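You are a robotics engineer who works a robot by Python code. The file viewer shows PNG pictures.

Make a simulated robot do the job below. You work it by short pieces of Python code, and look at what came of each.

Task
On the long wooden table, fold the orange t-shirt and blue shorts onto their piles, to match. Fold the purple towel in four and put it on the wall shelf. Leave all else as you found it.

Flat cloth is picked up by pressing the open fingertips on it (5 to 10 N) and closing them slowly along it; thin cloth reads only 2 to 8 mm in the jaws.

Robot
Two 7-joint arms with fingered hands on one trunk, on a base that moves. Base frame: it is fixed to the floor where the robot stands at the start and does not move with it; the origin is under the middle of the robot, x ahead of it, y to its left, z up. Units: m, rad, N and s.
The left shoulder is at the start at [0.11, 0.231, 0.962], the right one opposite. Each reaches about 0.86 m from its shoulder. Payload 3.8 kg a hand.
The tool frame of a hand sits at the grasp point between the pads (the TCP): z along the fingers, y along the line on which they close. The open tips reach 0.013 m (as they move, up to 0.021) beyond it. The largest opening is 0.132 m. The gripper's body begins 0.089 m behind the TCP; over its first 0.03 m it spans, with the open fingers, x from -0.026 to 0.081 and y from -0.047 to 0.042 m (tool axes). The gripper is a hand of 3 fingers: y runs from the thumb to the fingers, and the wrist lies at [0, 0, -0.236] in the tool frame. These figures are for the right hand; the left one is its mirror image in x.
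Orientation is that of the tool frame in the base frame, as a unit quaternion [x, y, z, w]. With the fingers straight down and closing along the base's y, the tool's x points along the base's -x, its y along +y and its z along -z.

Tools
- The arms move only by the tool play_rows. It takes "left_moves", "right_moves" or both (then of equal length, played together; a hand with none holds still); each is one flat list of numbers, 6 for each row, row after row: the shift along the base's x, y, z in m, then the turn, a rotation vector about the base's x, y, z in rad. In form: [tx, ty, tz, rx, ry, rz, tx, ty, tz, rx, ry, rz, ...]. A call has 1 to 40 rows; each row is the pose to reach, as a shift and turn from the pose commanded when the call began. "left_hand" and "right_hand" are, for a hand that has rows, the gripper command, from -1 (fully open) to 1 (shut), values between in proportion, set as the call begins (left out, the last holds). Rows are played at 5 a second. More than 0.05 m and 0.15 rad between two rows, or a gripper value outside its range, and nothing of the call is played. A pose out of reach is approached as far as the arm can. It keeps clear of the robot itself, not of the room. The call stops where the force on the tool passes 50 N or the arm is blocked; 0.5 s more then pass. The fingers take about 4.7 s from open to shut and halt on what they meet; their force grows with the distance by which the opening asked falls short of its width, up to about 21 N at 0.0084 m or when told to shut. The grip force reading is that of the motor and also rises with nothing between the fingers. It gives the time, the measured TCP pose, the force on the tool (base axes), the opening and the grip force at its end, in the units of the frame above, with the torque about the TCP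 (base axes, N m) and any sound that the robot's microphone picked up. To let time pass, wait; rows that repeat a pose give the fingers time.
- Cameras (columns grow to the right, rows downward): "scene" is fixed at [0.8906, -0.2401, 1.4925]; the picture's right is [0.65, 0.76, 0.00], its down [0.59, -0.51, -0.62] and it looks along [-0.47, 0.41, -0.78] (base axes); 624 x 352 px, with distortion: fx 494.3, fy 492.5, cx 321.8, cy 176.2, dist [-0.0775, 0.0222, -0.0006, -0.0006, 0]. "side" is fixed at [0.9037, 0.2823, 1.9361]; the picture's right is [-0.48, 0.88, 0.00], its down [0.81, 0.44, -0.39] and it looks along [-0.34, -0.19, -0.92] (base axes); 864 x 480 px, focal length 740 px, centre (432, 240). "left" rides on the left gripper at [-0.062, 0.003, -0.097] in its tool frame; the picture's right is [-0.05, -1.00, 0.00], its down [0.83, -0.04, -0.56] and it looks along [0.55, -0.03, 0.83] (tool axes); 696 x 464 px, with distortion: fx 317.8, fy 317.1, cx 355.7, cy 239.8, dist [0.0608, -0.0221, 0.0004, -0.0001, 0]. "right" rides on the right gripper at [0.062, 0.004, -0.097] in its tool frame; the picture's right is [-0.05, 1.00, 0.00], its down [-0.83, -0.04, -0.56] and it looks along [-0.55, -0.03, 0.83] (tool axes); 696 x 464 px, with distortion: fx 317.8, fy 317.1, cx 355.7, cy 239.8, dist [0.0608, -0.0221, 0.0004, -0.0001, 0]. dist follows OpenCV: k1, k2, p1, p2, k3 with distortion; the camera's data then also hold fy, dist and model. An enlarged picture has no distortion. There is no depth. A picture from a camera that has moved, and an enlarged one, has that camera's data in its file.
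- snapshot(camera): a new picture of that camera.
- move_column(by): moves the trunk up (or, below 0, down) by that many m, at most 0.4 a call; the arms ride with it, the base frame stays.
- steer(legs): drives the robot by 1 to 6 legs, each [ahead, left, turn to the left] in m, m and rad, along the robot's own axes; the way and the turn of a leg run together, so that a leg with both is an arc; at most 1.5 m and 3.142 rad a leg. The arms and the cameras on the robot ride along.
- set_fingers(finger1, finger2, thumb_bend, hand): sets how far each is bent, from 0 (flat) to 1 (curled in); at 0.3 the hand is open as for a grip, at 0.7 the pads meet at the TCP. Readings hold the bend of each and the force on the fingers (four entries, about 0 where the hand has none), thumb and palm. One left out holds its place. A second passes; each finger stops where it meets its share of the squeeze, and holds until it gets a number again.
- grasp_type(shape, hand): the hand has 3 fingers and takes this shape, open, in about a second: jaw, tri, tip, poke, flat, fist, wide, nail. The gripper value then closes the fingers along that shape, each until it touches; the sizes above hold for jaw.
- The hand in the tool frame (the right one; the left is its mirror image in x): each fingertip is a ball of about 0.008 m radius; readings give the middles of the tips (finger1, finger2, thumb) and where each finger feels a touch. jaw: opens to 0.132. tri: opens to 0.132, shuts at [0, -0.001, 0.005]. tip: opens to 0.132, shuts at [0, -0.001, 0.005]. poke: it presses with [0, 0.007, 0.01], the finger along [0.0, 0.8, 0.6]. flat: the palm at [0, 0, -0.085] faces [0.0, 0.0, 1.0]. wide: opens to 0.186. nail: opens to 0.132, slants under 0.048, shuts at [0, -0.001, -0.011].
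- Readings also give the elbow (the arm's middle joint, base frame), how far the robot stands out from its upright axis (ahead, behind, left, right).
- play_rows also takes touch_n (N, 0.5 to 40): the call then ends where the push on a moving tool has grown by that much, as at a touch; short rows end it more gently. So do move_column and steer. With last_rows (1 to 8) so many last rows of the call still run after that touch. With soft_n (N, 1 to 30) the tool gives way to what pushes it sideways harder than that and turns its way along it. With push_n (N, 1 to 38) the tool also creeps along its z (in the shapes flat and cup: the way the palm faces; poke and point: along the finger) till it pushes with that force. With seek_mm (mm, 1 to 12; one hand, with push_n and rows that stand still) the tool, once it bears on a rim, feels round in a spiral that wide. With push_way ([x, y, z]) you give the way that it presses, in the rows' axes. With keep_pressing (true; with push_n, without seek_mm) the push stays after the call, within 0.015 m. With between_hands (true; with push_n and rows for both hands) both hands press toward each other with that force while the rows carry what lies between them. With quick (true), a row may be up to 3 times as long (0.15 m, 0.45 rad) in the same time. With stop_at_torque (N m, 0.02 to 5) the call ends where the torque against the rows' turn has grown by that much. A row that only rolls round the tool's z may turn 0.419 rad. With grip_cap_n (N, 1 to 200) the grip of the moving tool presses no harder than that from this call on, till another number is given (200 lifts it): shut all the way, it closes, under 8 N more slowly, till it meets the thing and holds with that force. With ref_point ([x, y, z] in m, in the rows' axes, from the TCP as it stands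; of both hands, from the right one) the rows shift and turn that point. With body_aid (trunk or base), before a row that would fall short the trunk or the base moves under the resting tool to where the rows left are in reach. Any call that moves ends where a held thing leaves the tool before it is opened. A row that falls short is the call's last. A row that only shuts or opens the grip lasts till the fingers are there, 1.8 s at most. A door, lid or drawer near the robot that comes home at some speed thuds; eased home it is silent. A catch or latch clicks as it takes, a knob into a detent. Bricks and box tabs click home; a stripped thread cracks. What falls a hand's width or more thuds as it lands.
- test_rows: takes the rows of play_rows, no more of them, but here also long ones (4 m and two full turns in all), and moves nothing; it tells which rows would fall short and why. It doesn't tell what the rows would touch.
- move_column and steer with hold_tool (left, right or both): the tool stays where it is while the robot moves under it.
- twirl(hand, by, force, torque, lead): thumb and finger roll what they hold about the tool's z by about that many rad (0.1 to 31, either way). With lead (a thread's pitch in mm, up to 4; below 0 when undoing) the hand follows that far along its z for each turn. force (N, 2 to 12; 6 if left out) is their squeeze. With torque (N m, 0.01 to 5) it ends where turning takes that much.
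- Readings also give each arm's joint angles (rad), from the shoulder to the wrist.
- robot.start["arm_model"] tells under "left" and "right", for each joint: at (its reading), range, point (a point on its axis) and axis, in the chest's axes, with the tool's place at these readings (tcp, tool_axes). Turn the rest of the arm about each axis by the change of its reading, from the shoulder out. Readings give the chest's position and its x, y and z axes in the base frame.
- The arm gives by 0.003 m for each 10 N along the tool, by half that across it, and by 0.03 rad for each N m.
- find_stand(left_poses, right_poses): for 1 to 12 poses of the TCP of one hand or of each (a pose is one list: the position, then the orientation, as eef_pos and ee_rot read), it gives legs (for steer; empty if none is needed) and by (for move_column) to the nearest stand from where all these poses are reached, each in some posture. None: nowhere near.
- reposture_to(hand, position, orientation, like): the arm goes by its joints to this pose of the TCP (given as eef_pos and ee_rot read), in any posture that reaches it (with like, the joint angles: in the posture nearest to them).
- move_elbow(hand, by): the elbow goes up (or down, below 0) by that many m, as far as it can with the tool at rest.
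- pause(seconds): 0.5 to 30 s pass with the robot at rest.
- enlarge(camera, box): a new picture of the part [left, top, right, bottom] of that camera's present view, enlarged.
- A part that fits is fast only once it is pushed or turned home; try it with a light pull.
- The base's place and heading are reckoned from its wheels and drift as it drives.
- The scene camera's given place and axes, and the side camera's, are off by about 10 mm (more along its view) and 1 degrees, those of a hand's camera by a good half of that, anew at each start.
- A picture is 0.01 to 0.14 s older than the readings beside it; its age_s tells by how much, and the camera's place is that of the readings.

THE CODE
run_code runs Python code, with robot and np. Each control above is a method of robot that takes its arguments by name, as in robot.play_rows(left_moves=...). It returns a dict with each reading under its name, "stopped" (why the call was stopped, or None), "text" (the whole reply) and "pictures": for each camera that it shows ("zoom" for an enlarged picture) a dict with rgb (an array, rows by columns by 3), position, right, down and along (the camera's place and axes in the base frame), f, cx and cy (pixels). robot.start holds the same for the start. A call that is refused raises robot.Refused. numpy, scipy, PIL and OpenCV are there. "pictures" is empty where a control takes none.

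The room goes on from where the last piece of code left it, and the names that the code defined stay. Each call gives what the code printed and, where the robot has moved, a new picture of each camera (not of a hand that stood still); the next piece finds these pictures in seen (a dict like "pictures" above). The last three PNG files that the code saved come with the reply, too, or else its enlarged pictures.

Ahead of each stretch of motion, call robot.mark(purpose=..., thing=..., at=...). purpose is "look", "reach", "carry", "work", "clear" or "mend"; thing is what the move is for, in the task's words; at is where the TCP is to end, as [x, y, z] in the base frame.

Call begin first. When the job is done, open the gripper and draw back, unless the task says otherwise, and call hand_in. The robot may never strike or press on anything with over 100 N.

Request:
begin()

```text
The code runs in /workdir/runs/start0.
t: 0.0
left_eef_pos: [0.4201, 0.1348, 0.9513]
left_ee_rot: [0.001, 1.0, 0.0, 0.0]
left_ft_force: [0.0, 0.0, 0.0]
left_ft_torque: [0.0, 0.0, 0.0]
left_gripper_width: 0.1318
left_finger_force: 0.1
left_shape: jaw
left_bend: [0.3, 0.3, 0.3]
left_finger forces: [0.0, 0.0, 0.1, 0.1, 0.0, 0.0]
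left_fingertips: [[-0.0128, 0.0743, 0.0052], [0.0116, 0.0738, 0.005], [0.0001, -0.0748, 0.0037]]
left_joint angles: [2.686, 1.258, -1.388, 1.958, -0.967, 1.751, -0.236]
left_elbow: [0.3301, 0.411, 1.118]
right_eef_pos: [0.3455, -0.1397, 1.0351]
right_ee_rot: [0.003, 1.0, 0.004, -0.001]
right_ft_force: [0.0, 0.0, 0.0]
right_ft_torque: [0.0, 0.0, 0.0]
right_gripper_width: 0.1318
right_finger_force: 0.0
right_shape: jaw
right_bend: [0.3, 0.3, 0.3]
right_finger forces: [0.1, 0.0, 0.0, 0.0, 0.0, 0.1]
right_fingertips: [[0.0123, 0.0737, 0.005], [-0.0122, 0.074, 0.005], [0.0003, -0.0758, 0.0045]]
right_joint angles: [2.843, 1.271, -1.237, 1.946, 2.405, -1.913, -0.073]
right_elbow: [0.304, -0.4109, 1.1489]
trunk travel left (down, up): [-0.243, 0.239]
robot x, y, heading: [-0.0027, -0.0022, -0.002]
stands out: [0.51, 0.3, 0.47, 0.48]
chest position: [0.0652, 0.0001, 0.9489]
chest axes: [[0.8118, 0.0, -0.5839], [0.0, 1.0, 0.0], [0.5839, 0.0, 0.8118]]
at 0 s; pictures: scene, right, left, side
```

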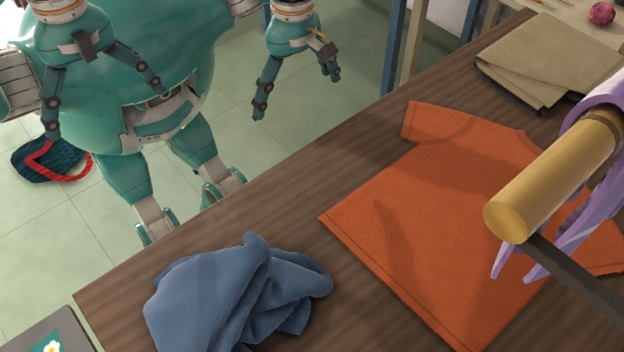

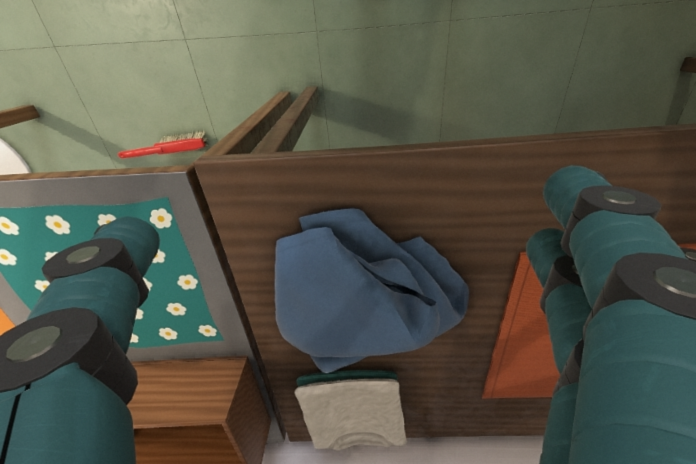

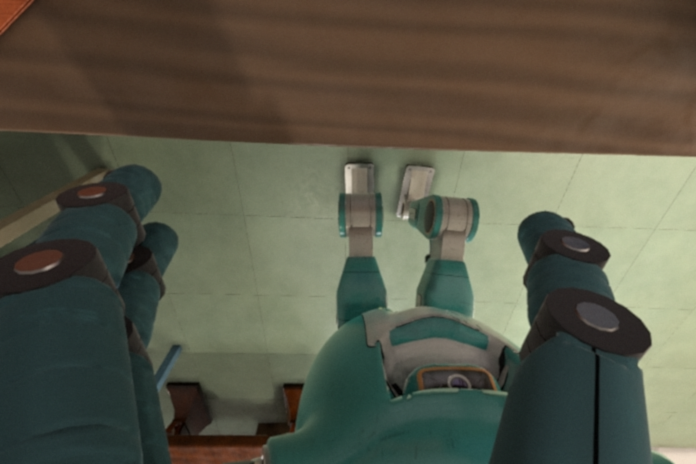

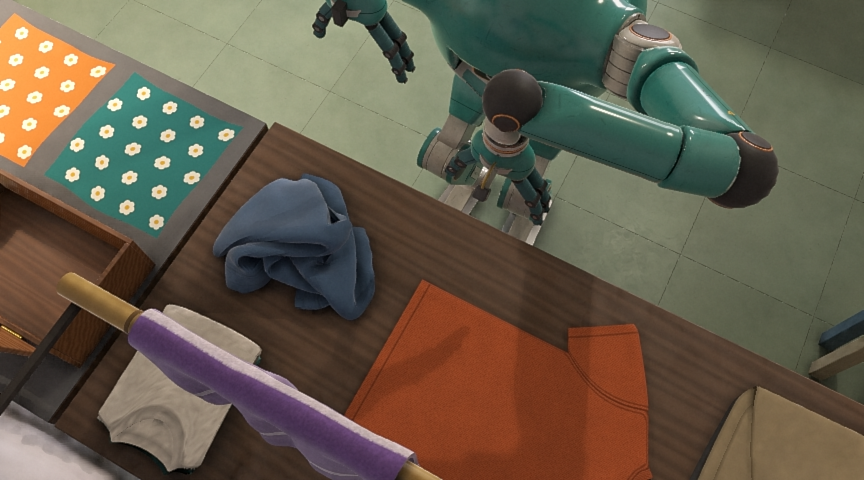

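```python
import json
from PIL import Image
S=robot.start
for k,v in S.items():
    if k not in('pictures',): print(k, str(v)[:1500])
for c,p in S['pictures'].items():
    print(c,{k:(v if k!='rgb' else v.shape) for k,v in p.items()})
    Image.fromarray(p['rgb']).save(f's_{c}.png')
```

```text
stopped None
text t: 0.0
left_eef_pos: [0.4201, 0.1348, 0.9513]
left_ee_rot: [0.001, 1.0, 0.0, 0.0]
left_ft_force: [0.0, 0.0, 0.0]
left_ft_torque: [0.0, 0.0, 0.0]
left_gripper_width: 0.1318
left_finger_force: 0.1
left_shape: jaw
left_bend: [0.3, 0.3, 0.3]
left_finger forces: [0.0, 0.0, 0.1, 0.1, 0.0, 0.0]
left_fingertips: [[-0.0128, 0.0743, 0.0052], [0.0116, 0.0738, 0.005], [0.0001, -0.0748, 0.0037]]
left_joint angles: [2.686, 1.258, -1.388, 1.958, -0.967, 1.751, -0.236]
left_elbow: [0.3301, 0.411, 1.118]
right_eef_pos: [0.3455, -0.1397, 1.0351]
right_ee_rot: [0.003, 1.0, 0.004, -0.001]
right_ft_force: [0.0, 0.0, 0.0]
right_ft_torque: [0.0, 0.0, 0.0]
right_gripper_width: 0.1318
right_finger_force: 0.0
right_shape: jaw
right_bend: [0.3, 0.3, 0.3]
right_finger forces: [0.1, 0.0, 0.0, 0.0, 0.0, 0.1]
right_fingertips: [[0.0123, 0.0737, 0.005], [-0.0122, 0.074, 0.005], [0.0003, -0.0758, 0.0045]]
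right_joint angles: [2.843, 1.271, -1.237, 1.946, 2.405, -1.913, -0.073]
right_elbow: [0.304, -0.4109, 1.1489]
trunk travel left (down, up): [-0.243, 0.239]
robot x, y, heading: [-0.0027, -0.0022, -0.002]
stands out: [0.51, 0.3, 0.47, 0.48]
chest position: [0.0652, 0.0001, 0.9489]
chest axes: [[0.8118, 0.0, -0.5839], [0.0, 1.0, 0.0], [0.5839, 0.0, 0.8118]]
t 0.0
left_eef_pos [0.4201, 0.1348, 0.9513]
left_ee_rot [0.001, 1.0, 0.0, 0.0]
left_ft_force [0.0, 0.0, 0.0]
left_ft_torque [0.0, 0.0, 0.0]
left_gripper_width 0.1318
left_finger_force 0.1
left_shape jaw
left_bend [0.3, 0.3, 0.3]
left_finger forces [0.0, 0.0, 0.1, 0.1, 0.0, 0.0]
left_fingertips [[-0.0128, 0.0743, 0.0052], [0.0116, 0.0738, 0.005], [0.0001, -0.0748, 0.0037]]
left_joint angles [2.686, 1.258, -1.388, 1.958, -0.967, 1.751, -0.236]
left_elbow [0.3301, 0.411, 1.118]
right_eef_pos [0.3455, -0.1397, 1.0351]
right_ee_rot [0.003, 1.0, 0.004, -0.001]
right_ft_force [0.0, 0.0, 0.0]
right_ft_torque [0.0, 0.0, 0.0]
right_gripper_width 0.1318
right_finger_force 0.0
right_shape jaw
right_bend [0.3, 0.3, 0.3]
right_finger forces [0.1, 0.0, 0.0, 0.0, 0.0, 0.1]
right_fingertips [[0.0123, 0.0737, 0.005], [-0.0122, 0.074, 0.005], [0.0003, -0.0758, 0.0045]]
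right_joint angles [2.843, 1.271, -1.237, 1.946, 2.405, -1.913, -0.073]
right_elbow [0.304, -0.4109, 1.1489]
trunk travel left (down, up) [-0.243, 0.239]
robot x, y, heading [-0.0027, -0.0022, -0.002]
stands out [0.51, 0.3, 0.47, 0.48]
chest position [0.0652, 0.0001, 0.9489]
chest axes [[0.8118, 0.0, -0.5839], [0.0, 1.0, 0.0], [0.5839, 0.0, 0.8118]]
arm_model {'left': {'at': [2.68641, 1.25768, -1.38736, 1.95739, -0.96709, 1.75074, -0.2351], 'range': [[-1.15192, 2.96706], [-0.40143, 2.56563], [-2.56563, 2.56563], [0.03491, 2.51327], [-2.86234, 2.86234], [-2.00713, 2.00713], [-3.00197, 3.00197]], 'point': [[0.02, 0.1739, 0.0], [0.029, 0.2315, 0.037], [0.0534, 0.2923, 0.1081], [0.1161, 0.4111, 0.2918], [0.1328, 0.3285, 0.3451], [0.149, 0.1348, 0.4014], [0.1811, 0.1348, 0.3567]], 'axis': [[0.0, -0.9553, -0.2955], [-0.8982, -0.1299, 0.4199], [-0.2529, -0.6286, -0.7354], [0.9487, -0.0122, -0.3158], [-0.0802, 0.9573, -0.2779], [0.7902, 0.231, 0.5676], [-0.5833, -0.0001, 0.8122]], 'slides': [False, False, False, False, False, False, False], 'tcp': [0.2869, 0.1348, 0.2094], 'tool_axes': [[-0.8122, 0.0019, -0.5833], [0.0015, 1.0, 0.0012], [0.5833, 0.0001, -0.8122]]}, 'right': {'at': [2.84349, 1.27025, -1.23709, 1.94657, 2.40437, -1.91271, -0.07295], 'range': [[-1.15192, 2.96706], [-0.40143, 2.56563], [-2.56563, 2.56563], [0.03491, 2.51327], [-2.86234, 2.86234], [-2.00713, 2.00713], [-3.00197, 3.00197]], 'point': [[0.02, -0.1739, 0.0], [0.026, -0.2311, 0.0381], [0.042, -0.2919, 0.1116], [0.077, -0.4113, 0.3022], [0.0674, -0.3312, 0.3608], [0.0392, -0.1417, 0.426], [0.0713, -0.1413, 0.3813]], 'axis': [[0.0, -0.9553, 0.2955], [0.9559, -0.0868, -0.2806], [0.166, -0.6285, 0.7599], [-0.9825, -0.1712, 0.073], [-0.1392, 0.9364, 0.3221], [0.8104, -0.0792, 0.5805], [0.5828, 0.0081, -0.8126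]], 'slides': [False, False, False, False, False, False, False
scene {'position': array([ 0.8906, -0.2401,  1.4925]), 'right': array([0.654 , 0.7565, 0.    ]), 'down': array([ 0.5936, -0.5131, -0.62  ]), 'along': array([-0.469 ,  0.4054, -0.7846]), 'f': 494.3, 'cx': 321.8, 'cy': 176.2, 'fy': 492.5, 'dist': array([-0.0775,  0.0222, -0.0006, -0.0006,  0.    ]), 'model': 'radial', 'age_s': 0.104, 'rgb': (352, 624, 3)}
right {'position': array([ 0.2833, -0.1366,  1.133 ]), 'right': array([0.0593, 0.9982, 0.0085]), 'down': array([ 0.8307, -0.054 ,  0.554 ]), 'along': array([ 0.5535, -0.0258, -0.8325]), 'f': 317.8, 'cx': 355.7, 'cy': 239.8, 'fy': 317.1, 'dist': array([ 0.0608, -0.0221,  0.0004, -0.0001,  0.    ]), 'model': 'radial', 'age_s': 0.096, 'rgb': (464, 696, 3)}
left {'position': array([0.4822, 0.1381, 1.047 ]), 'right': array([ 4.910e-02, -9.988e-01, -7.000e-04]), 'down': array([-0.8306, -0.0412,  0.5553]), 'along': array([-0.5546, -0.0266, -0.8317]), 'f': 317.8, 'cx': 355.7, 'cy': 239.8, 'fy': 317.1, 'dist': array([ 0.0608, -0.0221,  0.0004, -0.0001,  0.    ]), 'model': 'radial', 'age_s': 0.103, 'rgb': (464, 696, 3)}
side {'position': array([0.9037, 0.2823, 1.9361]), 'right': array([-0.4758,  0.8795,  0.    ]), 'down': array([ 0.8096,  0.438 , -0.3907]), 'along': array([-0.3436, -0.1859, -0.9205]), 'f': 739.7, 'cx': 432.0, 'cy': 240.0, 'age_s': 0.086, 'rgb': (480, 864, 3)}
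at 0 s; pictures: s_right.png, s_left.png, s_side.png
```

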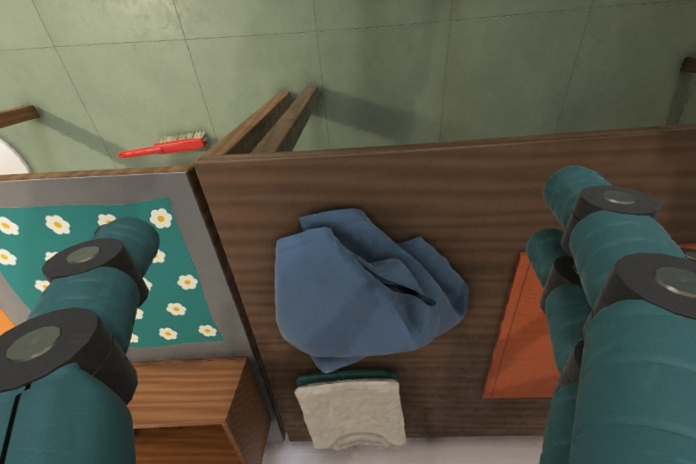

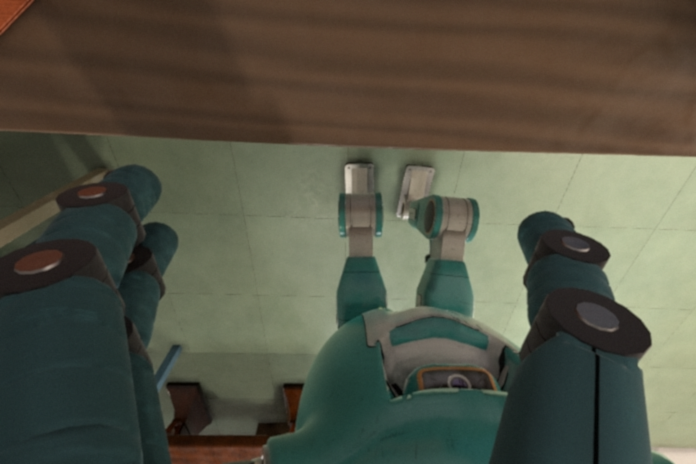

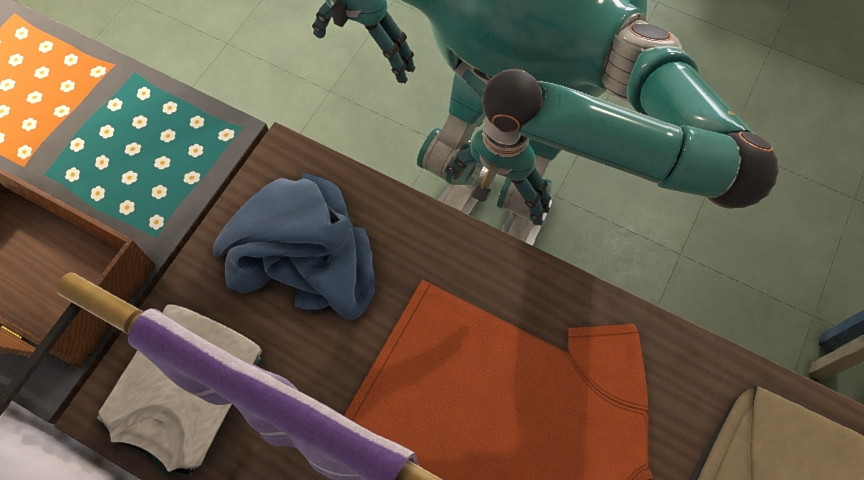

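```python
import cv2
def show(name,rgb): Image.fromarray(np.asarray(rgb).astype(np.uint8)).save(name)
def zoom(cam,box,name):
    r=robot.enlarge(camera=cam,box=box); p=r['pictures']['zoom']; show(name,p['rgb']); return p
z1=zoom('side',[60,270,320,480],'z1.png')
z2=zoom('scene',[440,0,624,140],'z2.png')
z3=zoom('side',[190,150,400,330],'z3.png')
for z in (z1,z2,z3): print({k:(v if k!='rgb' else v.shape) for k,v in z.items()})
```

```text
{'position': array([0.9037, 0.2823, 1.9361]), 'right': array([-0.4758,  0.8795,  0.    ]), 'down': array([ 0.8096,  0.438 , -0.3907]), 'along': array([-0.3436, -0.1859, -0.9205]), 'f': 1690.7, 'cx': 985.1, 'cy': -68.6, 'age_s': 0.086, 'rgb': (480, 864, 3)}
{'position': array([ 0.8906, -0.2401,  1.4925]), 'right': array([0.654 , 0.7565, 0.    ]), 'down': array([ 0.5936, -0.5131, -0.62  ]), 'along': array([-0.469 ,  0.4054, -0.7846]), 'f': 1179.6, 'cx': -175.6, 'cy': 437.2, 'age_s': 0.104, 'rgb': (350, 624, 3)}
{'position': array([0.9037, 0.2823, 1.9361]), 'right': array([-0.4758,  0.8795,  0.    ]), 'down': array([ 0.8096,  0.438 , -0.3907]), 'along': array([-0.3436, -0.1859, -0.9205]), 'f': 1972.4, 'cx': 797.3, 'cy': 240.0, 'age_s': 0.086, 'rgb': (480, 864, 3)}
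at 0 s; pictures: z1.png, z2.png, z3.png
```

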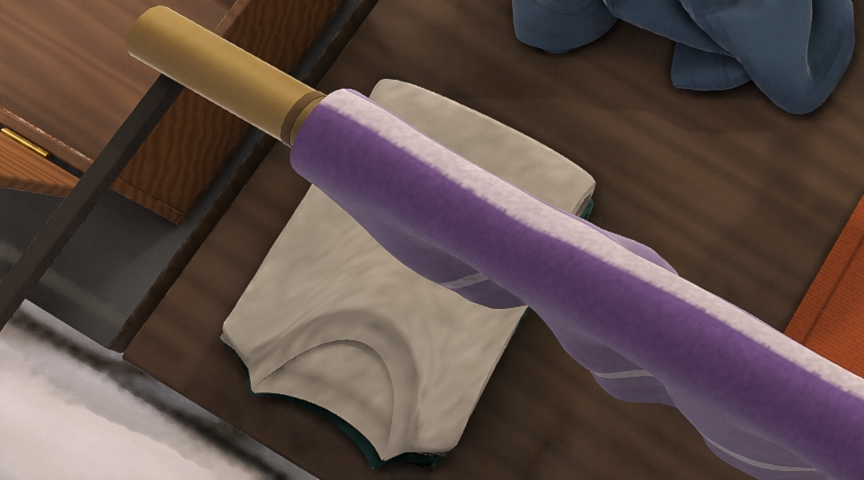

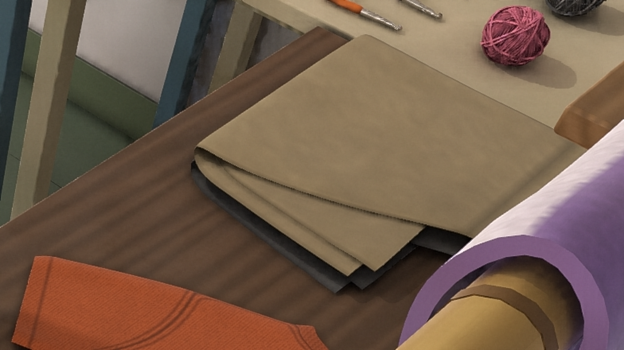

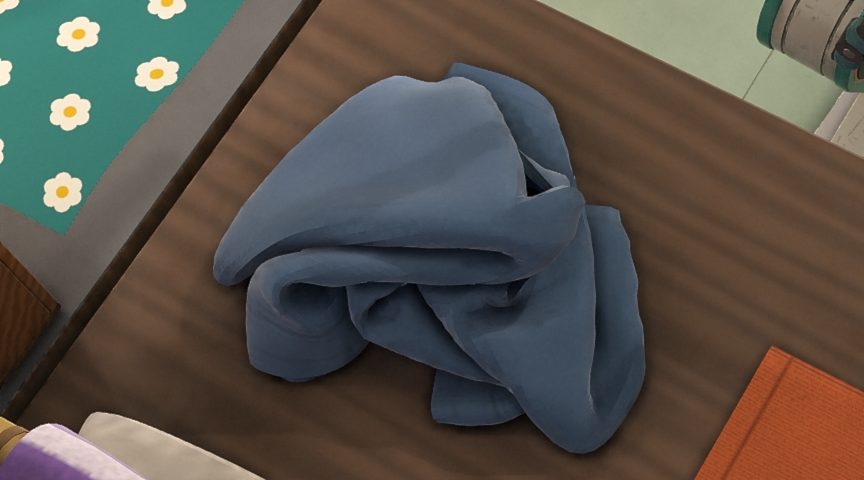

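```python
def ray(p,u,v):
    fx=p['f']; fy=p.get('fy',fx)
    if 'dist' in p and p['dist'] is not None:
        K=np.array([[fx,0,p['cx']],[0,fy,p['cy']],[0,0,1.]])
        x,y=cv2.undistortPoints(np.array([[[u,v]]],float),K,np.array(p['dist'],float))[0,0]
    else: x,y=(u-p['cx'])/fx,(v-p['cy'])/fy
    d=x*np.array(p['right'])+y*np.array(p['down'])+np.array(p['along'])
    return np.array(p['position'],float),d/np.linalg.norm(d)
def onz(p,u,v,z):
    o,d=ray(p,u,v); return o+d*(z-o[2])/d[2]
def tri(*obs):
    A=np.zeros((3,3));b=np.zeros(3);R=[]
    for p,u,v in obs:
        o,d=ray(p,u,v);M=np.eye(3)-np.outer(d,d);A+=M;b+=M@o;R.append((o,M))
    X=np.linalg.solve(A,b); return X.round(4),[round(float(np.linalg.norm(M@(X-o))),4) for o,M in R]
def proj(p,X):
    X=np.atleast_2d(np.array(X,float))-np.array(p['position'])
    zc=X@np.array(p['along']); x=X@np.array(p['right'])/zc; y=X@np.array(p['down'])/zc
    if 'dist' in p and p['dist'] is not None:
        k1,k2,p1,p2,k3=p['dist']; r2=x*x+y*y; s=1+k1*r2+k2*r2**2+k3*r2**3
        bad=r2>3
        x,y=x*s+2*p1*x*y+p2*(r2+2*x*x),y*s+p1*(r2+2*y*y)+2*p2*x*y
        x=np.where(bad,1e3,x)
    x=np.where(zc<=0.01,1e3,x)
    return np.stack([x*p['f']+p['cx'],y*p.get('fy',p['f'])+p['cy']],1)
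def ortho(p,z,xr=(0.2,1.1),yr=(-0.65,1.2),s=600,grid=True):
    # picture: up = +x, left = +y
    H=int((xr[1]-xr[0])*s);W=int((yr[1]-yr[0])*s)
    xs=xr[1]-(np.arange(H)+.5)/s; ys=yr[1]-(np.arange(W)+.5)/s
    XX,YY=np.meshgrid(xs,ys,indexing='ij')
    uv=proj(p,np.stack([XX.ravel(),YY.ravel(),np.full(XX.size,z)],1)).reshape(H,W,2).astype(np.float32)
    im=cv2.remap(np.ascontiguousarray(p['rgb']),uv[...,0],uv[...,1],cv2.INTER_CUBIC)
    if grid:
        ov=im.copy()
        for x in np.arange(np.ceil(xr[0]*10),np.floor(xr[1]*10)+1)/10:
            r=int((xr[1]-x)*s); cv2.line(ov,(0,r),(W,r),(255,255,255),1); cv2.putText(im,f'{x:.1f}',(2,r-2),0,0.4,(255,255,0),1); cv2.putText(ov,f'{x:.1f}',(2,r-2),0,0.4,(255,255,0),1)
        for y in np.arange(np.ceil(yr[0]*10),np.floor(yr[1]*10)+1)/10:
            c=int((yr[1]-y)*s); cv2.line(ov,(c,0),(c,H),(255,255,255),1); cv2.putText(im,f'{y:.1f}',(c+2,12),0,0.4,(255,255,0),1); cv2.putText(ov,f'{y:.1f}',(c+2,12),0,0.4,(255,255,0),1)
        im=cv2.addWeighted(im,0.7,ov,0.3,0)
    return im
P=S['pictures']
print('table corner',tri((P['side'],275,123),(P['scene'],72,294),(P['right'],195,160)))
print('shirt corner',tri((P['side'],424,280),(P['scene'],319,217),(P['right'],521,252)))
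print('shirt far corner',tri((P['scene'],467,358),(P['right'],483,398)))
print('sleeve',tri((P['side'],636,324),(P['scene'],410,100)),tri((P['side'],568,327),(P['scene'],401,136)))
print('khaki',tri((P['side'],756,387),(P['scene'],474,57)))
print('rail end',tri((P['side'],68,284),(P['scene'],505,222)))
print('far table corner',tri((P['side'],56,425),(P['right'],289,441)))
```

```text
table corner (array([ 0.3977, -0.3194,  0.7818]), [0.0091, 0.0088, 0.0007])
shirt corner (array([0.5408, 0.0672, 0.7904]), [0.0072, 0.0085, 0.0029])
shirt far corner (array([0.8564, 0.0588, 0.8063]), [0.0028, 0.0028])
sleeve (array([0.4346, 0.4088, 0.7729]), [0.0073, 0.0073]) (array([0.4955, 0.3136, 0.7785]), [0.0058, 0.0058])
khaki (array([0.4455, 0.6093, 0.7908]), [0.0091, 0.0091])
rail end (array([ 0.8597, -0.1069,  1.3173]), [0.0039, 0.0039])
far table corner (array([ 1.0174, -0.3144,  0.7893]), [0.0064, 0.0064])
at 0 s; pictures: none, as the robot has not moved
```

```python
for c in ('side','scene','right'):
    show(f'o_{c}.png',ortho(P[c],0.785))
```

```text
at 0 s; pictures: o_side.png, o_scene.png, o_right.png
```

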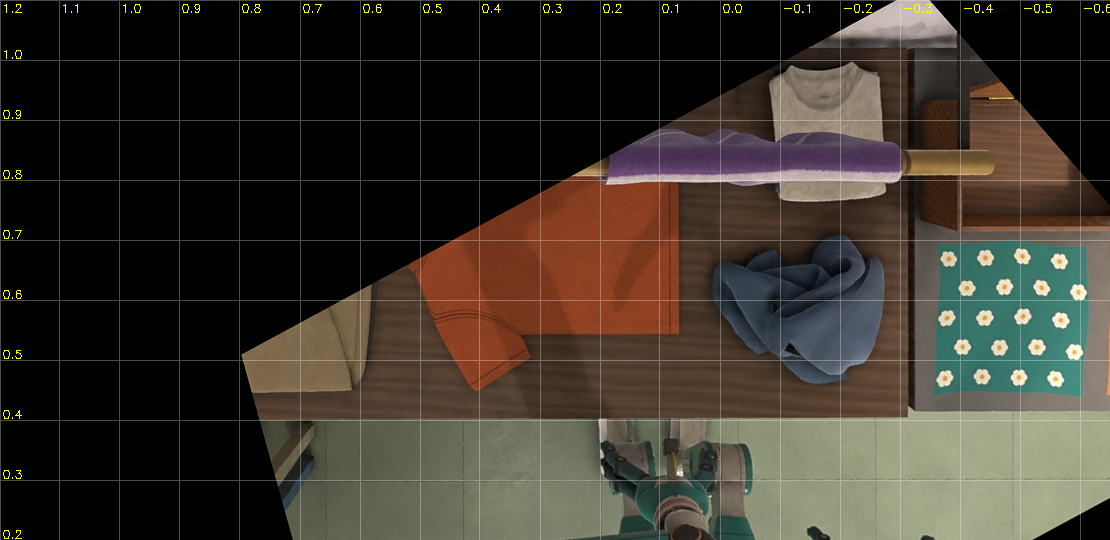

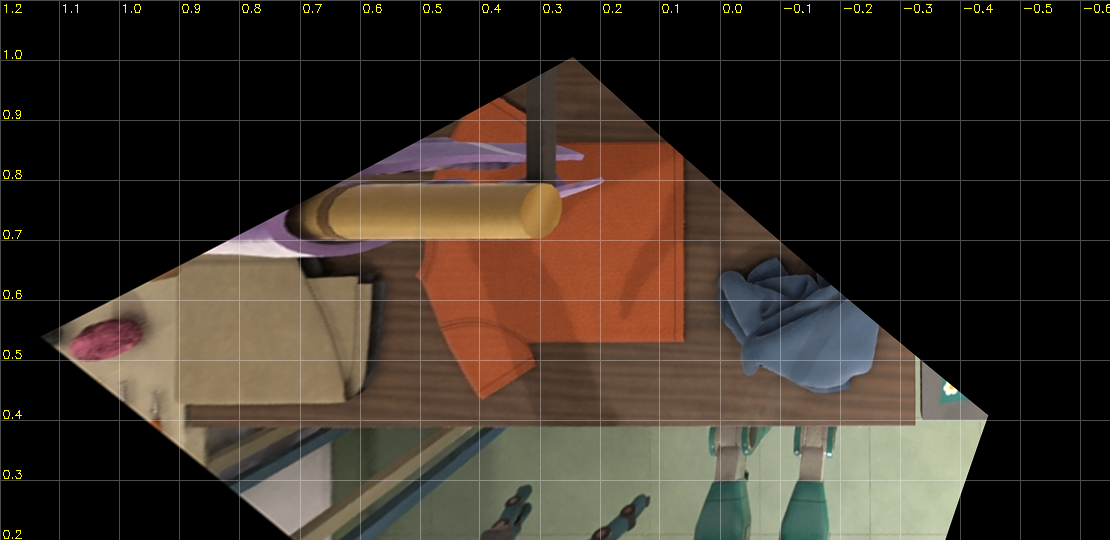

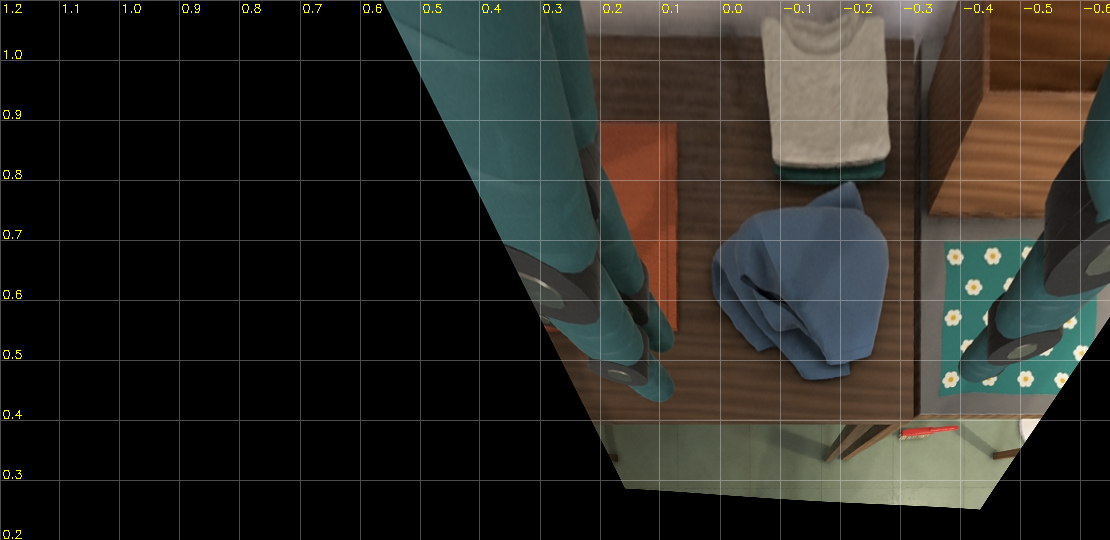

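```python
def ony(p,u,v,y):
    o,d=ray(p,u,v); return o+d*(y-o[1])/d[1]
def onx(p,u,v,x):
    o,d=ray(p,u,v); return o+d*(x-o[0])/d[0]
print('towel ends',onz(P['side'],138,325,1.33),onz(P['side'],408,468,1.33))
for uv in ((492,278),(524,282),(560,130),(600,100)):
    print(uv,[ony(P['scene'],*uv,y).round(3) for y in (-0.04,-0.02,0.0,0.02)])
print('toes',onz(P['left'],360,165,0.02),onz(P['left'],420,167,0.02))
print(S['arm_model'])
z1=zoom('scene',[440,80,624,300],'z1.png')
z2=zoom('scene',[0,0,320,260],'z2.png')
z3=zoom('side',[540,300,864,480],'z3.png')
```

```text
towel ends [ 0.86511576 -0.02227908  1.33      ] [0.85792377 0.23605043 1.33      ]
(492, 278) [array([ 0.849, -0.04 ,  1.167]), array([ 0.845, -0.02 ,  1.134]), array([0.841, 0.   , 1.102]), array([0.837, 0.02 , 1.069])]
(524, 282) [array([ 0.869, -0.04 ,  1.19 ]), array([ 0.866, -0.02 ,  1.159]), array([ 0.864, -0.   ,  1.129]), array([0.862, 0.02 , 1.099])]
(560, 130) [array([ 0.841, -0.04 ,  1.317]), array([ 0.836, -0.02 ,  1.299]), array([0.831, 0.   , 1.282]), array([0.826, 0.02 , 1.264])]
(600, 100) [array([ 0.85 , -0.04 ,  1.344]), array([ 0.846, -0.02 ,  1.329]), array([0.842, 0.   , 1.314]), array([0.838, 0.02 , 1.299])]
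toes [0.09949192 0.10566841 0.02      ] [ 0.10191661 -0.09568496  0.02      ]
{'left': {'at': [2.68641, 1.25768, -1.38736, 1.95739, -0.96709, 1.75074, -0.2351], 'range': [[-1.15192, 2.96706], [-0.40143, 2.56563], [-2.56563, 2.56563], [0.03491, 2.51327], [-2.86234, 2.86234], [-2.00713, 2.00713], [-3.00197, 3.00197]], 'point': [[0.02, 0.1739, 0.0], [0.029, 0.2315, 0.037], [0.0534, 0.2923, 0.1081], [0.1161, 0.4111, 0.2918], [0.1328, 0.3285, 0.3451], [0.149, 0.1348, 0.4014], [0.1811, 0.1348, 0.3567]], 'axis': [[0.0, -0.9553, -0.2955], [-0.8982, -0.1299, 0.4199], [-0.2529, -0.6286, -0.7354], [0.9487, -0.0122, -0.3158], [-0.0802, 0.9573, -0.2779], [0.7902, 0.231, 0.5676], [-0.5833, -0.0001, 0.8122]], 'slides': [False, False, False, False, False, False, False], 'tcp': [0.2869, 0.1348, 0.2094], 'tool_axes': [[-0.8122, 0.0019, -0.5833], [0.0015, 1.0, 0.0012], [0.5833, 0.0001, -0.8122]]}, 'right': {'at': [2.84349, 1.27025, -1.23709, 1.94657, 2.40437, -1.91271, -0.07295], 'range': [[-1.15192, 2.96706], [-0.40143, 2.56563], [-2.56563, 2.56563], [0.03491, 2.51327], [-2.86234, 2.86234], [-2.00713, 2.00713], [-3.00197, 3.00197]], 'point': [[0.02, -0.1739, 0.0], [0.026, -0.2311, 0.0381], [0.042, -0.2919, 0.1116], [0.077, -0.4113, 0.3022], [0.0674, -0.3312, 0.3608], [0.0392, -0.1417, 0.426], [0.0713, -0.1413, 0.3813]], 'axis': [[0.0, -0.9553, 0.2955], [0.9559, -0.0868, -0.2806], [0.166, -0.6285, 0.7599], [-0.9825, -0.1712, 0.073], [-0.1392, 0.9364, 0.3221], [0.8104, -0.0792, 0.5805], [0.5828, 0.0081, -0.8126]], 'slides': [False, False, False, False, False, False, False], 'tcp': [0.177, -0.1398, 0.2339], 'tool_axes': [[-0.8126, 0.0063, -0.5828], [0.0004, 1.0, 0.0102], [0.5828, 0.0081, -0.8126]]}}
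at 0 s; pictures: z1.png, z2.png, z3.png
```

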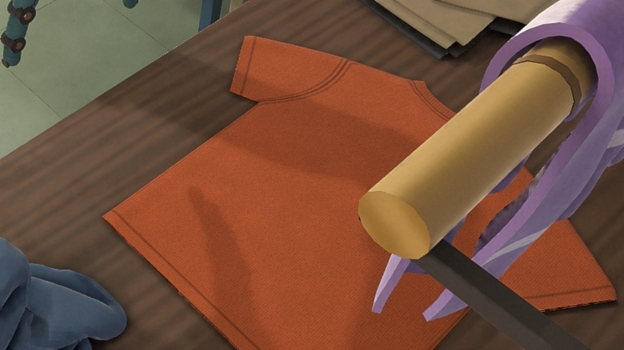

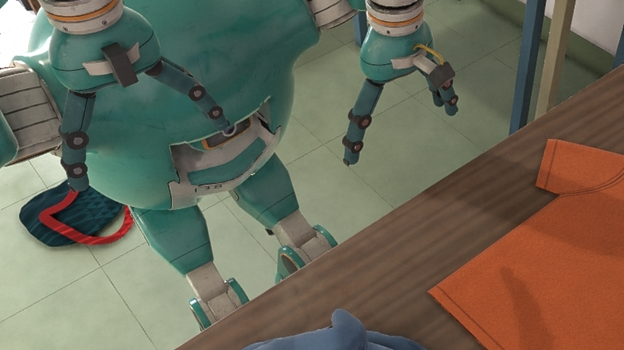

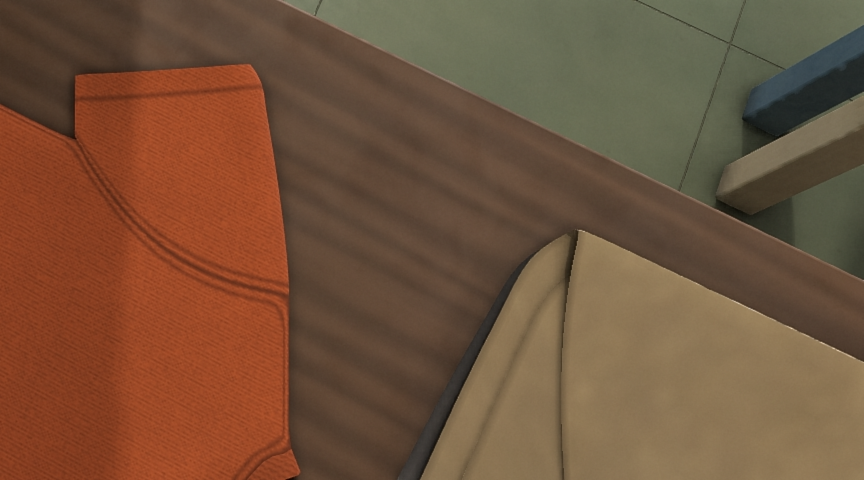

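```python
zb1=zoom('scene',[40,0,280,260],'z1.png')
zb2=zoom('left',[260,150,560,464],'z2.png')
zb3=zoom('side',[380,0,680,260],'z3.png')
```

```text
at 0 s; pictures: z1.png, z2.png, z3.png
```

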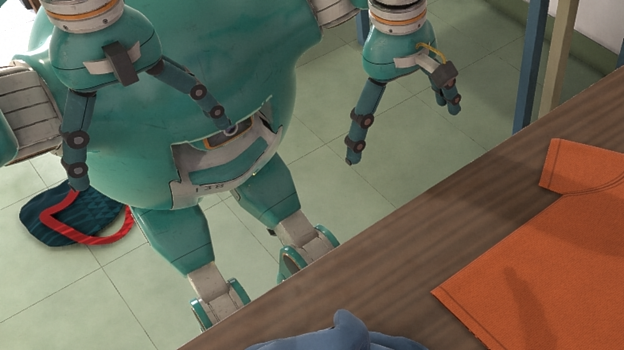

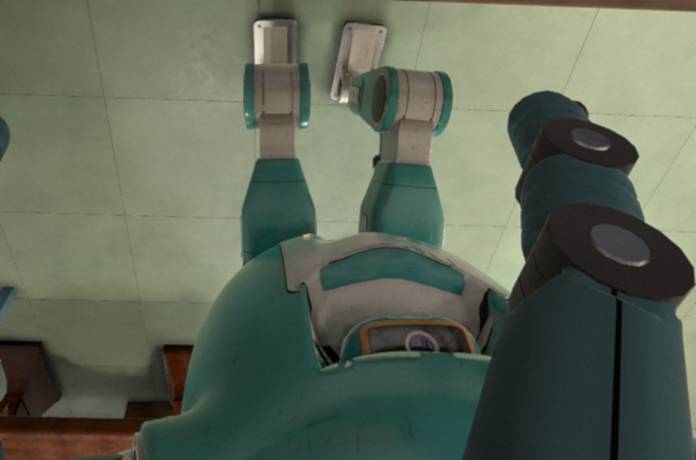

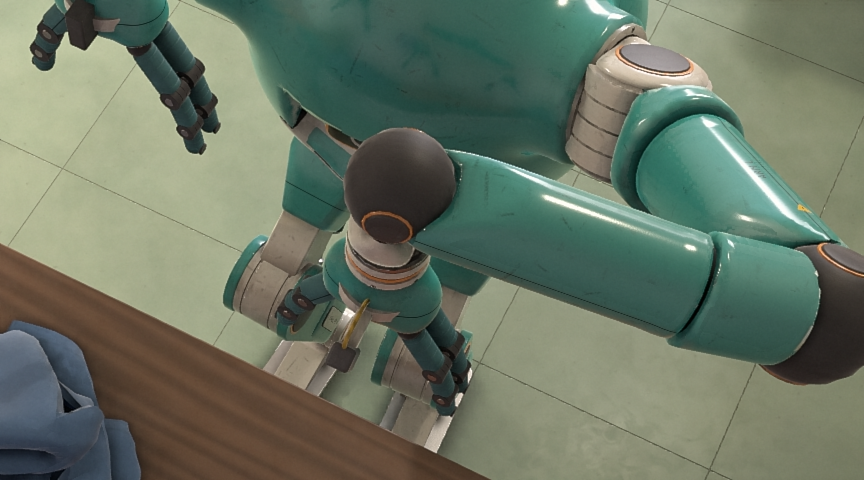

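```python
print('ring',tri((zb1,230,130),(zb2,421,341)))
print('panel corner R',tri((zb1,171,184),(zb2,507,295)))
print('panel corner L',tri((zb1,281,132),(zb2,283,245)))
print('panel top',ony(zb2,395,235,0.0),ony(zb1,238,180,0.0))
print('knee R',tri((zb2,412,70),(zb3,250,305)), ony(zb2,412,70,-0.1))
print('head',ony(zb3,480,40,0.0))
from scipy.spatial.transform import Rotation as Rot
from scipy.optimize import least_squares
AM=S['arm_model']
def fk(hand,q,chest):
    m=AM[hand]; cp,cA=np.array(chest[0]),np.array(chest[1]).T
    R=np.eye(3);t=np.zeros(3);pts=[]
    for i in range(7):
        p=np.array(m['point'][i]);a=np.array(m['axis'][i]);a=a/np.linalg.norm(a)
        pts.append(cp+cA@(R@p+t))
        Ri=Rot.from_rotvec(a*(q[i]-m['at'][i])).as_matrix()
        t=R@(p-Ri@p)+t;R=R@Ri
    return cp+cA@(R@np.array(m['tcp'])+t), cA@R@np.array(m['tool_axes']).T, np.array(pts)
ch0=(S['chest position'],S['chest axes'])
for h in('left','right'):
    p,R,pts=fk(h,AM[h]['at'],ch0);print(h,p.round(3),R.round(2).tolist());print(pts.round(3))
    print(np.linalg.norm(pts[3]-pts[1]),np.linalg.norm(pts[5]-pts[3]))
```

```text
ring (array([0.1363, 0.0009, 0.8266]), [0.0042, 0.0042])
panel corner R (array([ 0.1117, -0.1053,  0.7609]), [0.0051, 0.0051])
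panel corner L (array([0.0883, 0.1058, 0.7072]), [0.0208, 0.0208])
panel top [0.15013076 0.         0.7184505 ] [9.46772384e-02 2.77555756e-17 6.90392981e-01]
knee R (array([ 0.0347, -0.1926,  0.1187]), [0.0072, 0.0072]) [ 0.16397386 -0.1         0.37495976]
head [-0.21083505  0.          0.58126281]
left [0.42  0.135 0.951] [[-1.0, 0.0, -0.0], [0.0, 1.0, 0.0], [0.0, 0.0, -1.0]]
[[0.081 0.174 0.937]
 [0.11  0.232 0.962]
 [0.172 0.292 1.005]
 [0.33  0.411 1.118]
 [0.375 0.329 1.152]
 [0.421 0.135 1.188]
 [0.42  0.135 1.133]]
0.3236705072019267 0.299058047744274
right [ 0.345 -0.14   1.035] [[-1.0, 0.01, -0.0], [0.01, 1.0, 0.01], [0.0, 0.01, -1.0]]
[[ 0.081 -0.174  0.937]
 [ 0.109 -0.231  0.965]
 [ 0.164 -0.292  1.015]
 [ 0.304 -0.411  1.149]
 [ 0.331 -0.331  1.202]
 [ 0.346 -0.142  1.272]
 [ 0.346 -0.141  1.217]]
0.32375738426388745 0.2990631100923616
at 0 s; pictures: none, as the robot has not moved
```

```python
R0=Rot.from_quat([0,1,0,0])
def ori(yaw=0,tilt=0,tdir=0,roll=0):
    # fingers down, yawed about z (deg); then tips tilted by 'tilt' toward heading tdir (deg)
    a=np.radians(tdir); ax=np.array([np.sin(a),-np.cos(a),0])
    return Rot.from_rotvec(ax*np.radians(tilt))*Rot.from_euler('z',yaw,degrees=True)*R0*Rot.from_euler('x',roll,degrees=True)
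last=dict(S); cmd={}
def sync(r=None,hands=('left','right')):
    r=r or last
    for h in hands: cmd[h]=(np.array(r[h+'_eef_pos'],float),Rot.from_quat(r[h+'_ee_rot']))
sync()
def rows_of(h,poses):
    p0,r0=cmd[h]; out=[]
    for p,r in poses: out+=list(np.array(p)-p0)+list((r*r0.inv()).as_rotvec())
    return [float(x) for x in out]
def test(L=None,R=None,off=(0,0,0)):
    kw={}; off=np.array(off,float)
    if L: kw['left_moves']=rows_of('left',[(np.array(p)-off,r) for p,r in L])
    if R: kw['right_moves']=rows_of('right',[(np.array(p)-off,r) for p,r in R])
    try: return robot.test_rows(**kw)['text']
    except robot.Refused as e: return 'REFUSED '+str(e)
print(ori(0,30).apply([0,0,1]))
for bx in (0.05,0.10,0.15,0.2):
    print('near',bx,test(L=[((0.47,0.38,0.90),ori(0,20)),((0.47,0.38,0.795),ori(0,20)),((0.62,0.38,0.93),ori(0,0)),((0.76,0.38,0.81),ori(0,-10))],
       R=[((0.55,0.08,0.90),ori(0,20)),((0.55,0.08,0.795),ori(0,20)),((0.62,0.08,0.86),ori(0,0)),((0.68,0.08,0.81),ori(0,-10))],off=(bx,0.25,0)))
for bx in (0.15,0.2):
  for t in (0,10,20):
    print('far',bx,t,test(L=[((0.93,0.38,0.85),ori(0,t)),((0.93,0.38,0.795),ori(0,t))],R=[((0.85,0.08,0.85),ori(0,t)),((0.85,0.08,0.795),ori(0,t))],off=(bx,0.25,0)))
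```

```text
[ 0.5        0.        -0.8660254]
near 0.05 left hand would fall short: row 4 (row 4: the arm is stretched; short by 0.035 m and 0.035 rad; no clear posture reaches the last pose from here; it does with the base 0.1 m ahead and 0.0 to the left; it does with the tool turned by [0.0, -0.524, 0.0] rad about the base axes; with body_aid the robot looks for a place from which the rows are in reach)
left fingertips at the last pose, as now bent (base frame): [[0.721, 0.204, 0.803], [0.698, 0.204, 0.807], [0.71, 0.055, 0.806]]
right fingertips at the last pose, as now bent (base frame): [[0.617, -0.096, 0.807], [0.641, -0.096, 0.803], [0.629, -0.245, 0.806]]
near 0.1 left hand would fall short: row 2 (row 2: joint 4, 6 at its end (1 is at the shoulder); short by 0.071 m and 0.0 rad; another posture of the arm reaches the last pose; with body_aid the robot looks for a place from which the rows are in reach)
left fingertips at the last pose, as now bent (base frame): [[0.671, 0.204, 0.803], [0.648, 0.204, 0.807], [0.66, 0.055, 0.806]]
right fingertips at the last pose, as now bent (base frame): [[0.567, -0.096, 0.807], [0.591, -0.096, 0.803], [0.579, -0.245, 0.806]]
near 0.15 left hand would fall short: row 1, 2, 3 (row 1: joint 4, 6 at its end (1 is at the shoulder); short by 0.01 m and 0.035 rad; another posture of the arm reaches the last pose; with body_aid the robot looks for a place from which the rows are in reach)
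right hand would fall short: row 2 (row 2: joint 4, 6 at its end (1 is at the shoulder); short by 0.047 m and 0.0 rad; another posture of the arm reaches the last pose; with body_aid the robot looks for a place from which the rows are in reach)
left fingertips at the last pose, as now bent (base frame): [[0.621, 0.204, 0.803], [0.598, 0.204, 0.807], [0.61, 0.055, 0.806]]
right fingertips at the last pose, as now bent (base frame): [[0.517, -0.096, 0.807], [0.541, -0.096, 0.803], [0.529, -0.245, 0.806]]
near 0.2 left hand would fall short: row 1, 2, 3 (row 1: joint 4 at its end (1 is at the shoulder); short by 0.039 m and 0.087 rad; another posture of the arm reaches the last pose; with body_aid the robot looks for a place from which the rows are in reach)
right hand would fall short: row 1, 2, 3 (row 1: joint 4 at its end (1 is at the shoulder); short by 0.01 m and 0.017 rad; another posture of the arm reaches the last pose; with body_aid the robot looks for a place from which the rows are in reach)
left fingertips at the last pose, as now bent (base frame): [[0.571, 0.204, 0.803], [0.548, 0.204, 0.807], [0.56, 0.055, 0.806]]
right fingertips at the last pose, as now bent (base frame): [[0.467, -0.096, 0.807], [0.491, -0.096, 0.803], [0.479, -0.245, 0.806]]
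far 0.15 0 left hand would fall short: row 1, 2 (row 1: the arm is stretched; short by 0.075 m and 0.0 rad; no clear posture reaches the last pose from here; it does with the base 0.2 m ahead and 0.0 to the left; it does with the tool turned by [0.0, -0.524, 0.0] rad about the base axes; with body_aid the robot looks for a place from which the rows are in reach)
left fingertips at the last pose, as now bent (base frame): [[0.792, 0.204, 0.79], [0.768, 0.204, 0.79], [0.78, 0.055, 0.791]]
right fingertips at the last pose, as now bent (base frame): [[0.688, -0.096, 0.79], [0.712, -0.096, 0.79], [0.7, -0.245, 0.791]]
far 0.15 10 left hand would fall short: row 1, 2 (row 1: the arm is stretched; short by 0.031 m and 0.017 rad; no clear posture reaches the last pose from here; it does with the base 0.1 m ahead and 0.0 to the left; it does with the tool turned by [0.0, -0.524, 0.0] rad about the base axes; with body_aid the robot looks for a place from which the rows are in reach)
left fingertips at the last pose, as now bent (base frame): [[0.793, 0.204, 0.792], [0.769, 0.204, 0.788], [0.781, 0.055, 0.791]]
right fingertips at the last pose, as now bent (base frame): [[0.689, -0.096, 0.788], [0.713, -0.096, 0.792], [0.701, -0.245, 0.791]]
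far 0.15 20 every row is in reach
left fingertips at the last pose, as now bent (base frame): [[0.793, 0.204, 0.794], [0.771, 0.204, 0.786], [0.782, 0.055, 0.791]]
right fingertips at the last pose, as now bent (base frame): [[0.69, -0.096, 0.786], [0.713, -0.096, 0.795], [0.701, -0.245, 0.791]]
far 0.2 0 left hand would fall short: row 1, 2 (row 1: the arm is stretched; short by 0.02 m and 0.0 rad; no clear posture reaches the last pose from here; it does with the base 0.1 m ahead and 0.0 to the left; it does with the tool turned by [0.0, -0.262, 0.0] rad about the base axes; with body_aid the robot looks for a place from which the rows are in reach)
left fingertips at the last pose, as now bent (base frame): [[0.742, 0.204, 0.79], [0.718, 0.204, 0.79], [0.73, 0.055, 0.791]]
right fingertips at the last pose, as now bent (base frame): [[0.638, -0.096, 0.79], [0.662, -0.096, 0.79], [0.65, -0.245, 0.791]]
far 0.2 10 every row is in reach
left fingertips at the last pose, as now bent (base frame): [[0.743, 0.204, 0.792], [0.719, 0.204, 0.788], [0.731, 0.055, 0.791]]
right fingertips at the last pose, as now bent (base frame): [[0.639, -0.096, 0.788], [0.663, -0.096, 0.792], [0.651, -0.245, 0.791]]
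far 0.2 20 every row is in reach
left fingertips at the last pose, as now bent (base frame): [[0.743, 0.204, 0.794], [0.721, 0.204, 0.786], [0.732, 0.055, 0.791]]
right fingertips at the last pose, as now bent (base frame): [[0.64, -0.096, 0.786], [0.663, -0.096, 0.795], [0.651, -0.245, 0.791]]
at 0 s; pictures: scene, side
```

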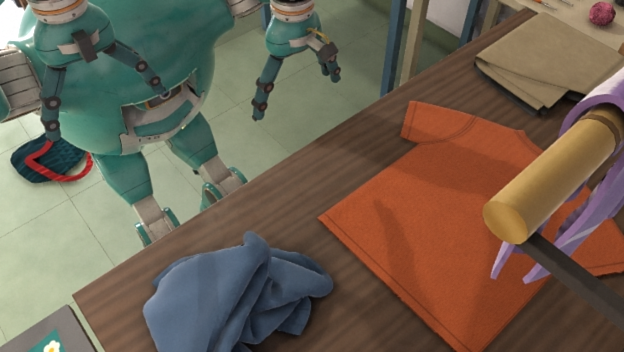

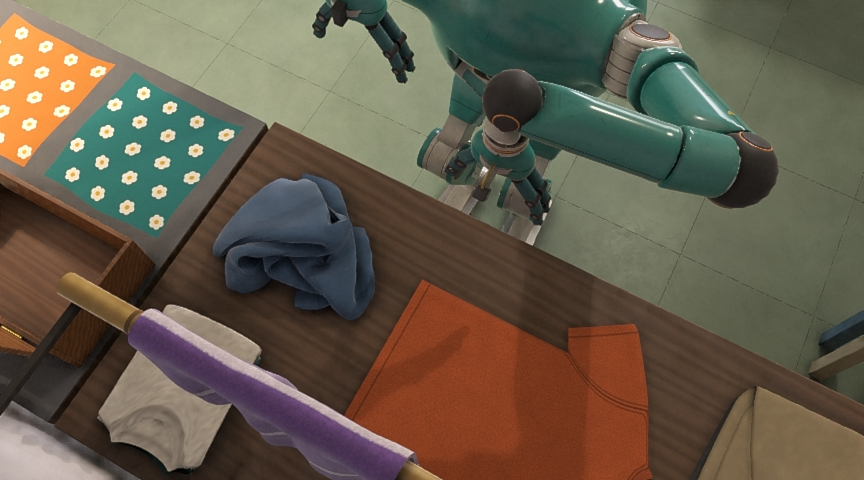

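```python
from scipy.spatial.transform import Slerp, RotationSpline
from scipy.interpolate import CubicSpline, PchipInterpolator
def G(w): return float(np.clip(1-2*w/0.132,-1,1))
def plan(L=None,R=None,v=0.04,w=0.12,n=None,ease=True):
    # L,R: way points (equal count), smooth path from the commanded pose
    W={h:[cmd[h]]+[(np.array(p,float),r) for p,r in X] for h,X in(('left',L),('right',R)) if X}
    m=len(next(iter(W.values())))
    seg=np.array([max(max(np.linalg.norm(X[i+1][0]-X[i][0])/v,(X[i+1][1]*X[i][1].inv()).magnitude()/w) for X in W.values()) for i in range(m-1)])+1e-3
    T=np.r_[0,np.cumsum(seg)]
    N=n or max(2,int(np.ceil(T[-1]*(1.25 if ease else 1))))
    while True:
        u=np.arange(1,N+1)/N
        if ease:
            a=0.2; s=np.where(u<a,u*u/(2*a),np.where(u>1-a,(1-a)-(1-u)**2/(2*a),u-a/2))/(1-a)
        else: s=u
        t=np.clip(s*T[-1],0,T[-1]); out={};ok=True
        for h,X in W.items():
            Pp=PchipInterpolator(T,np.array([x[0] for x in X]))(t) if m>2 else X[0][0]+np.outer(s,X[1][0]-X[0][0])
            Rr=Slerp(T,Rot.concatenate([x[1] for x in X]))(t)
            out[h]=[(Pp[i],Rr[i]) for i in range(N)]
            seq=[X[0]]+out[h]
            for a_,b_ in zip(seq,seq[1:]):
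                if np.linalg.norm(a_[0]-b_[0])>0.048 or (a_[1]*b_[1].inv()).magnitude()>0.143: ok=False
        if ok: return out
        N+=1
def brief(r):
    print('t',r['t'],'stopped:',r['stopped'])
    for h in('left','right'):
        if h+'_eef_pos' in r:
            print(' ',h,'pos',r[h+'_eef_pos'],'F',r[h+'_ft_force'],'w',r[h+'_gripper_width'],'ff',r[h+'_finger_force'],r[h+'_finger forces'],'q',r[h+'_joint angles'],'elb',r[h+'_elbow'])
    for l in r['text'].split('\n'):
        k=l.split(':')[0]
        if k not in r or 'sound' in k or 'touch' in k: print('  |',l)
LOG=[]
def play(poses,lh=None,rh=None,quiet=False,**kw):
    global last
    N=len(next(iter(poses.values())))
    for i in range(0,N,40):
        a={h+'_moves':rows_of(h,X[i:i+40]) for h,X in poses.items()}
        if lh is not None and i==0: a['left_hand']=lh
        if rh is not None and i==0: a['right_hand']=rh
        r=robot.play_rows(**a,**kw); last=r; LOG.append(r)
        for h,X in poses.items():
            tgt=X[i:i+40][-1]
            if r['stopped'] or 'push_n' in kw or np.linalg.norm(np.array(r[h+'_eef_pos'])-tgt[0])>0.012: sync(r,(h,))
            else: cmd[h]=tgt
        if r['stopped']: break
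    if not quiet: brief(r)
    return r
def tplan(poses):
    N=len(next(iter(poses.values()))); idx=sorted(set(np.linspace(0,N-1,min(N,40)).round().astype(int)))
    t=test(L=[poses['left'][i] for i in idx] if 'left' in poses else None,R=[poses['right'][i] for i in idx] if 'right' in poses else None)
    return '\n'.join(l for l in t.split('\n') if 'fingertips at the last' not in l)
def move(L=None,R=None,lh=None,rh=None,v=0.04,w=0.12,n=None,check=True,**kw):
    pl=plan(L,R,v,w,n)
    if check:
        t=tplan(pl)
        if 'every row is in reach' not in t: raise RuntimeError(t)
    return play(pl,lh,rh,**kw)
def body(f,**kw):
    global last
    r=f(**kw); last=r; LOG.append(r); sync(r); brief(r)
    print('  base',r.get('robot x, y, heading'),'chest',r.get('chest position'),r.get('chest axes'),'travel',r.get('trunk travel left (down, up)'),'out',r.get('stands out'))
    return r
def snap(c):
    r=robot.snapshot(camera=c); return r['pictures'][c]
robot.mark(purpose='look',thing='wall shelf',at=[0.53,-0.09,1.11])
r=move(L=[((0.40,0.14,0.92),ori(-55))],R=[((0.53,-0.09,1.11),ori(15,55,15))],lh=G(0.04),rh=G(0.04))
print(r['left_fingertips'],r['right_fingertips'],r['left_bend'])
```

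```text
t 2.7 stopped: None
  left pos [0.4001, 0.14, 0.92] F [0.3, -0.3, 0.1] w 0.0403 ff 0.1 [0.0, 0.1, 0.0, 0.0, 0.0, 0.0] q [2.525, 1.288, -1.234, 2.1, -1.016, 1.747, -1.089] elb [0.3371, 0.424, 1.0891]
  right pos [0.5301, -0.0898, 1.1106] F [-0.3, -0.3, 0.3] w 0.0407 ff 0.0 [0.0, 0.0, 0.1, 0.1, 0.0, 0.0] q [2.658, 1.25, -1.049, 2.028, 1.436, -1.592, -0.433] elb [0.3279, -0.411, 1.1211]
[[-0.0117, 0.0284, 0.0049], [0.0122, 0.0278, 0.0047], [0.0002, -0.029, 0.0039]] [[0.0126, 0.0275, 0.0052], [-0.012, 0.0276, 0.005], [0.0, -0.0291, 0.0034]] [0.58, 0.58, 0.58]
at 3 s; pictures: scene, right, left, side
```

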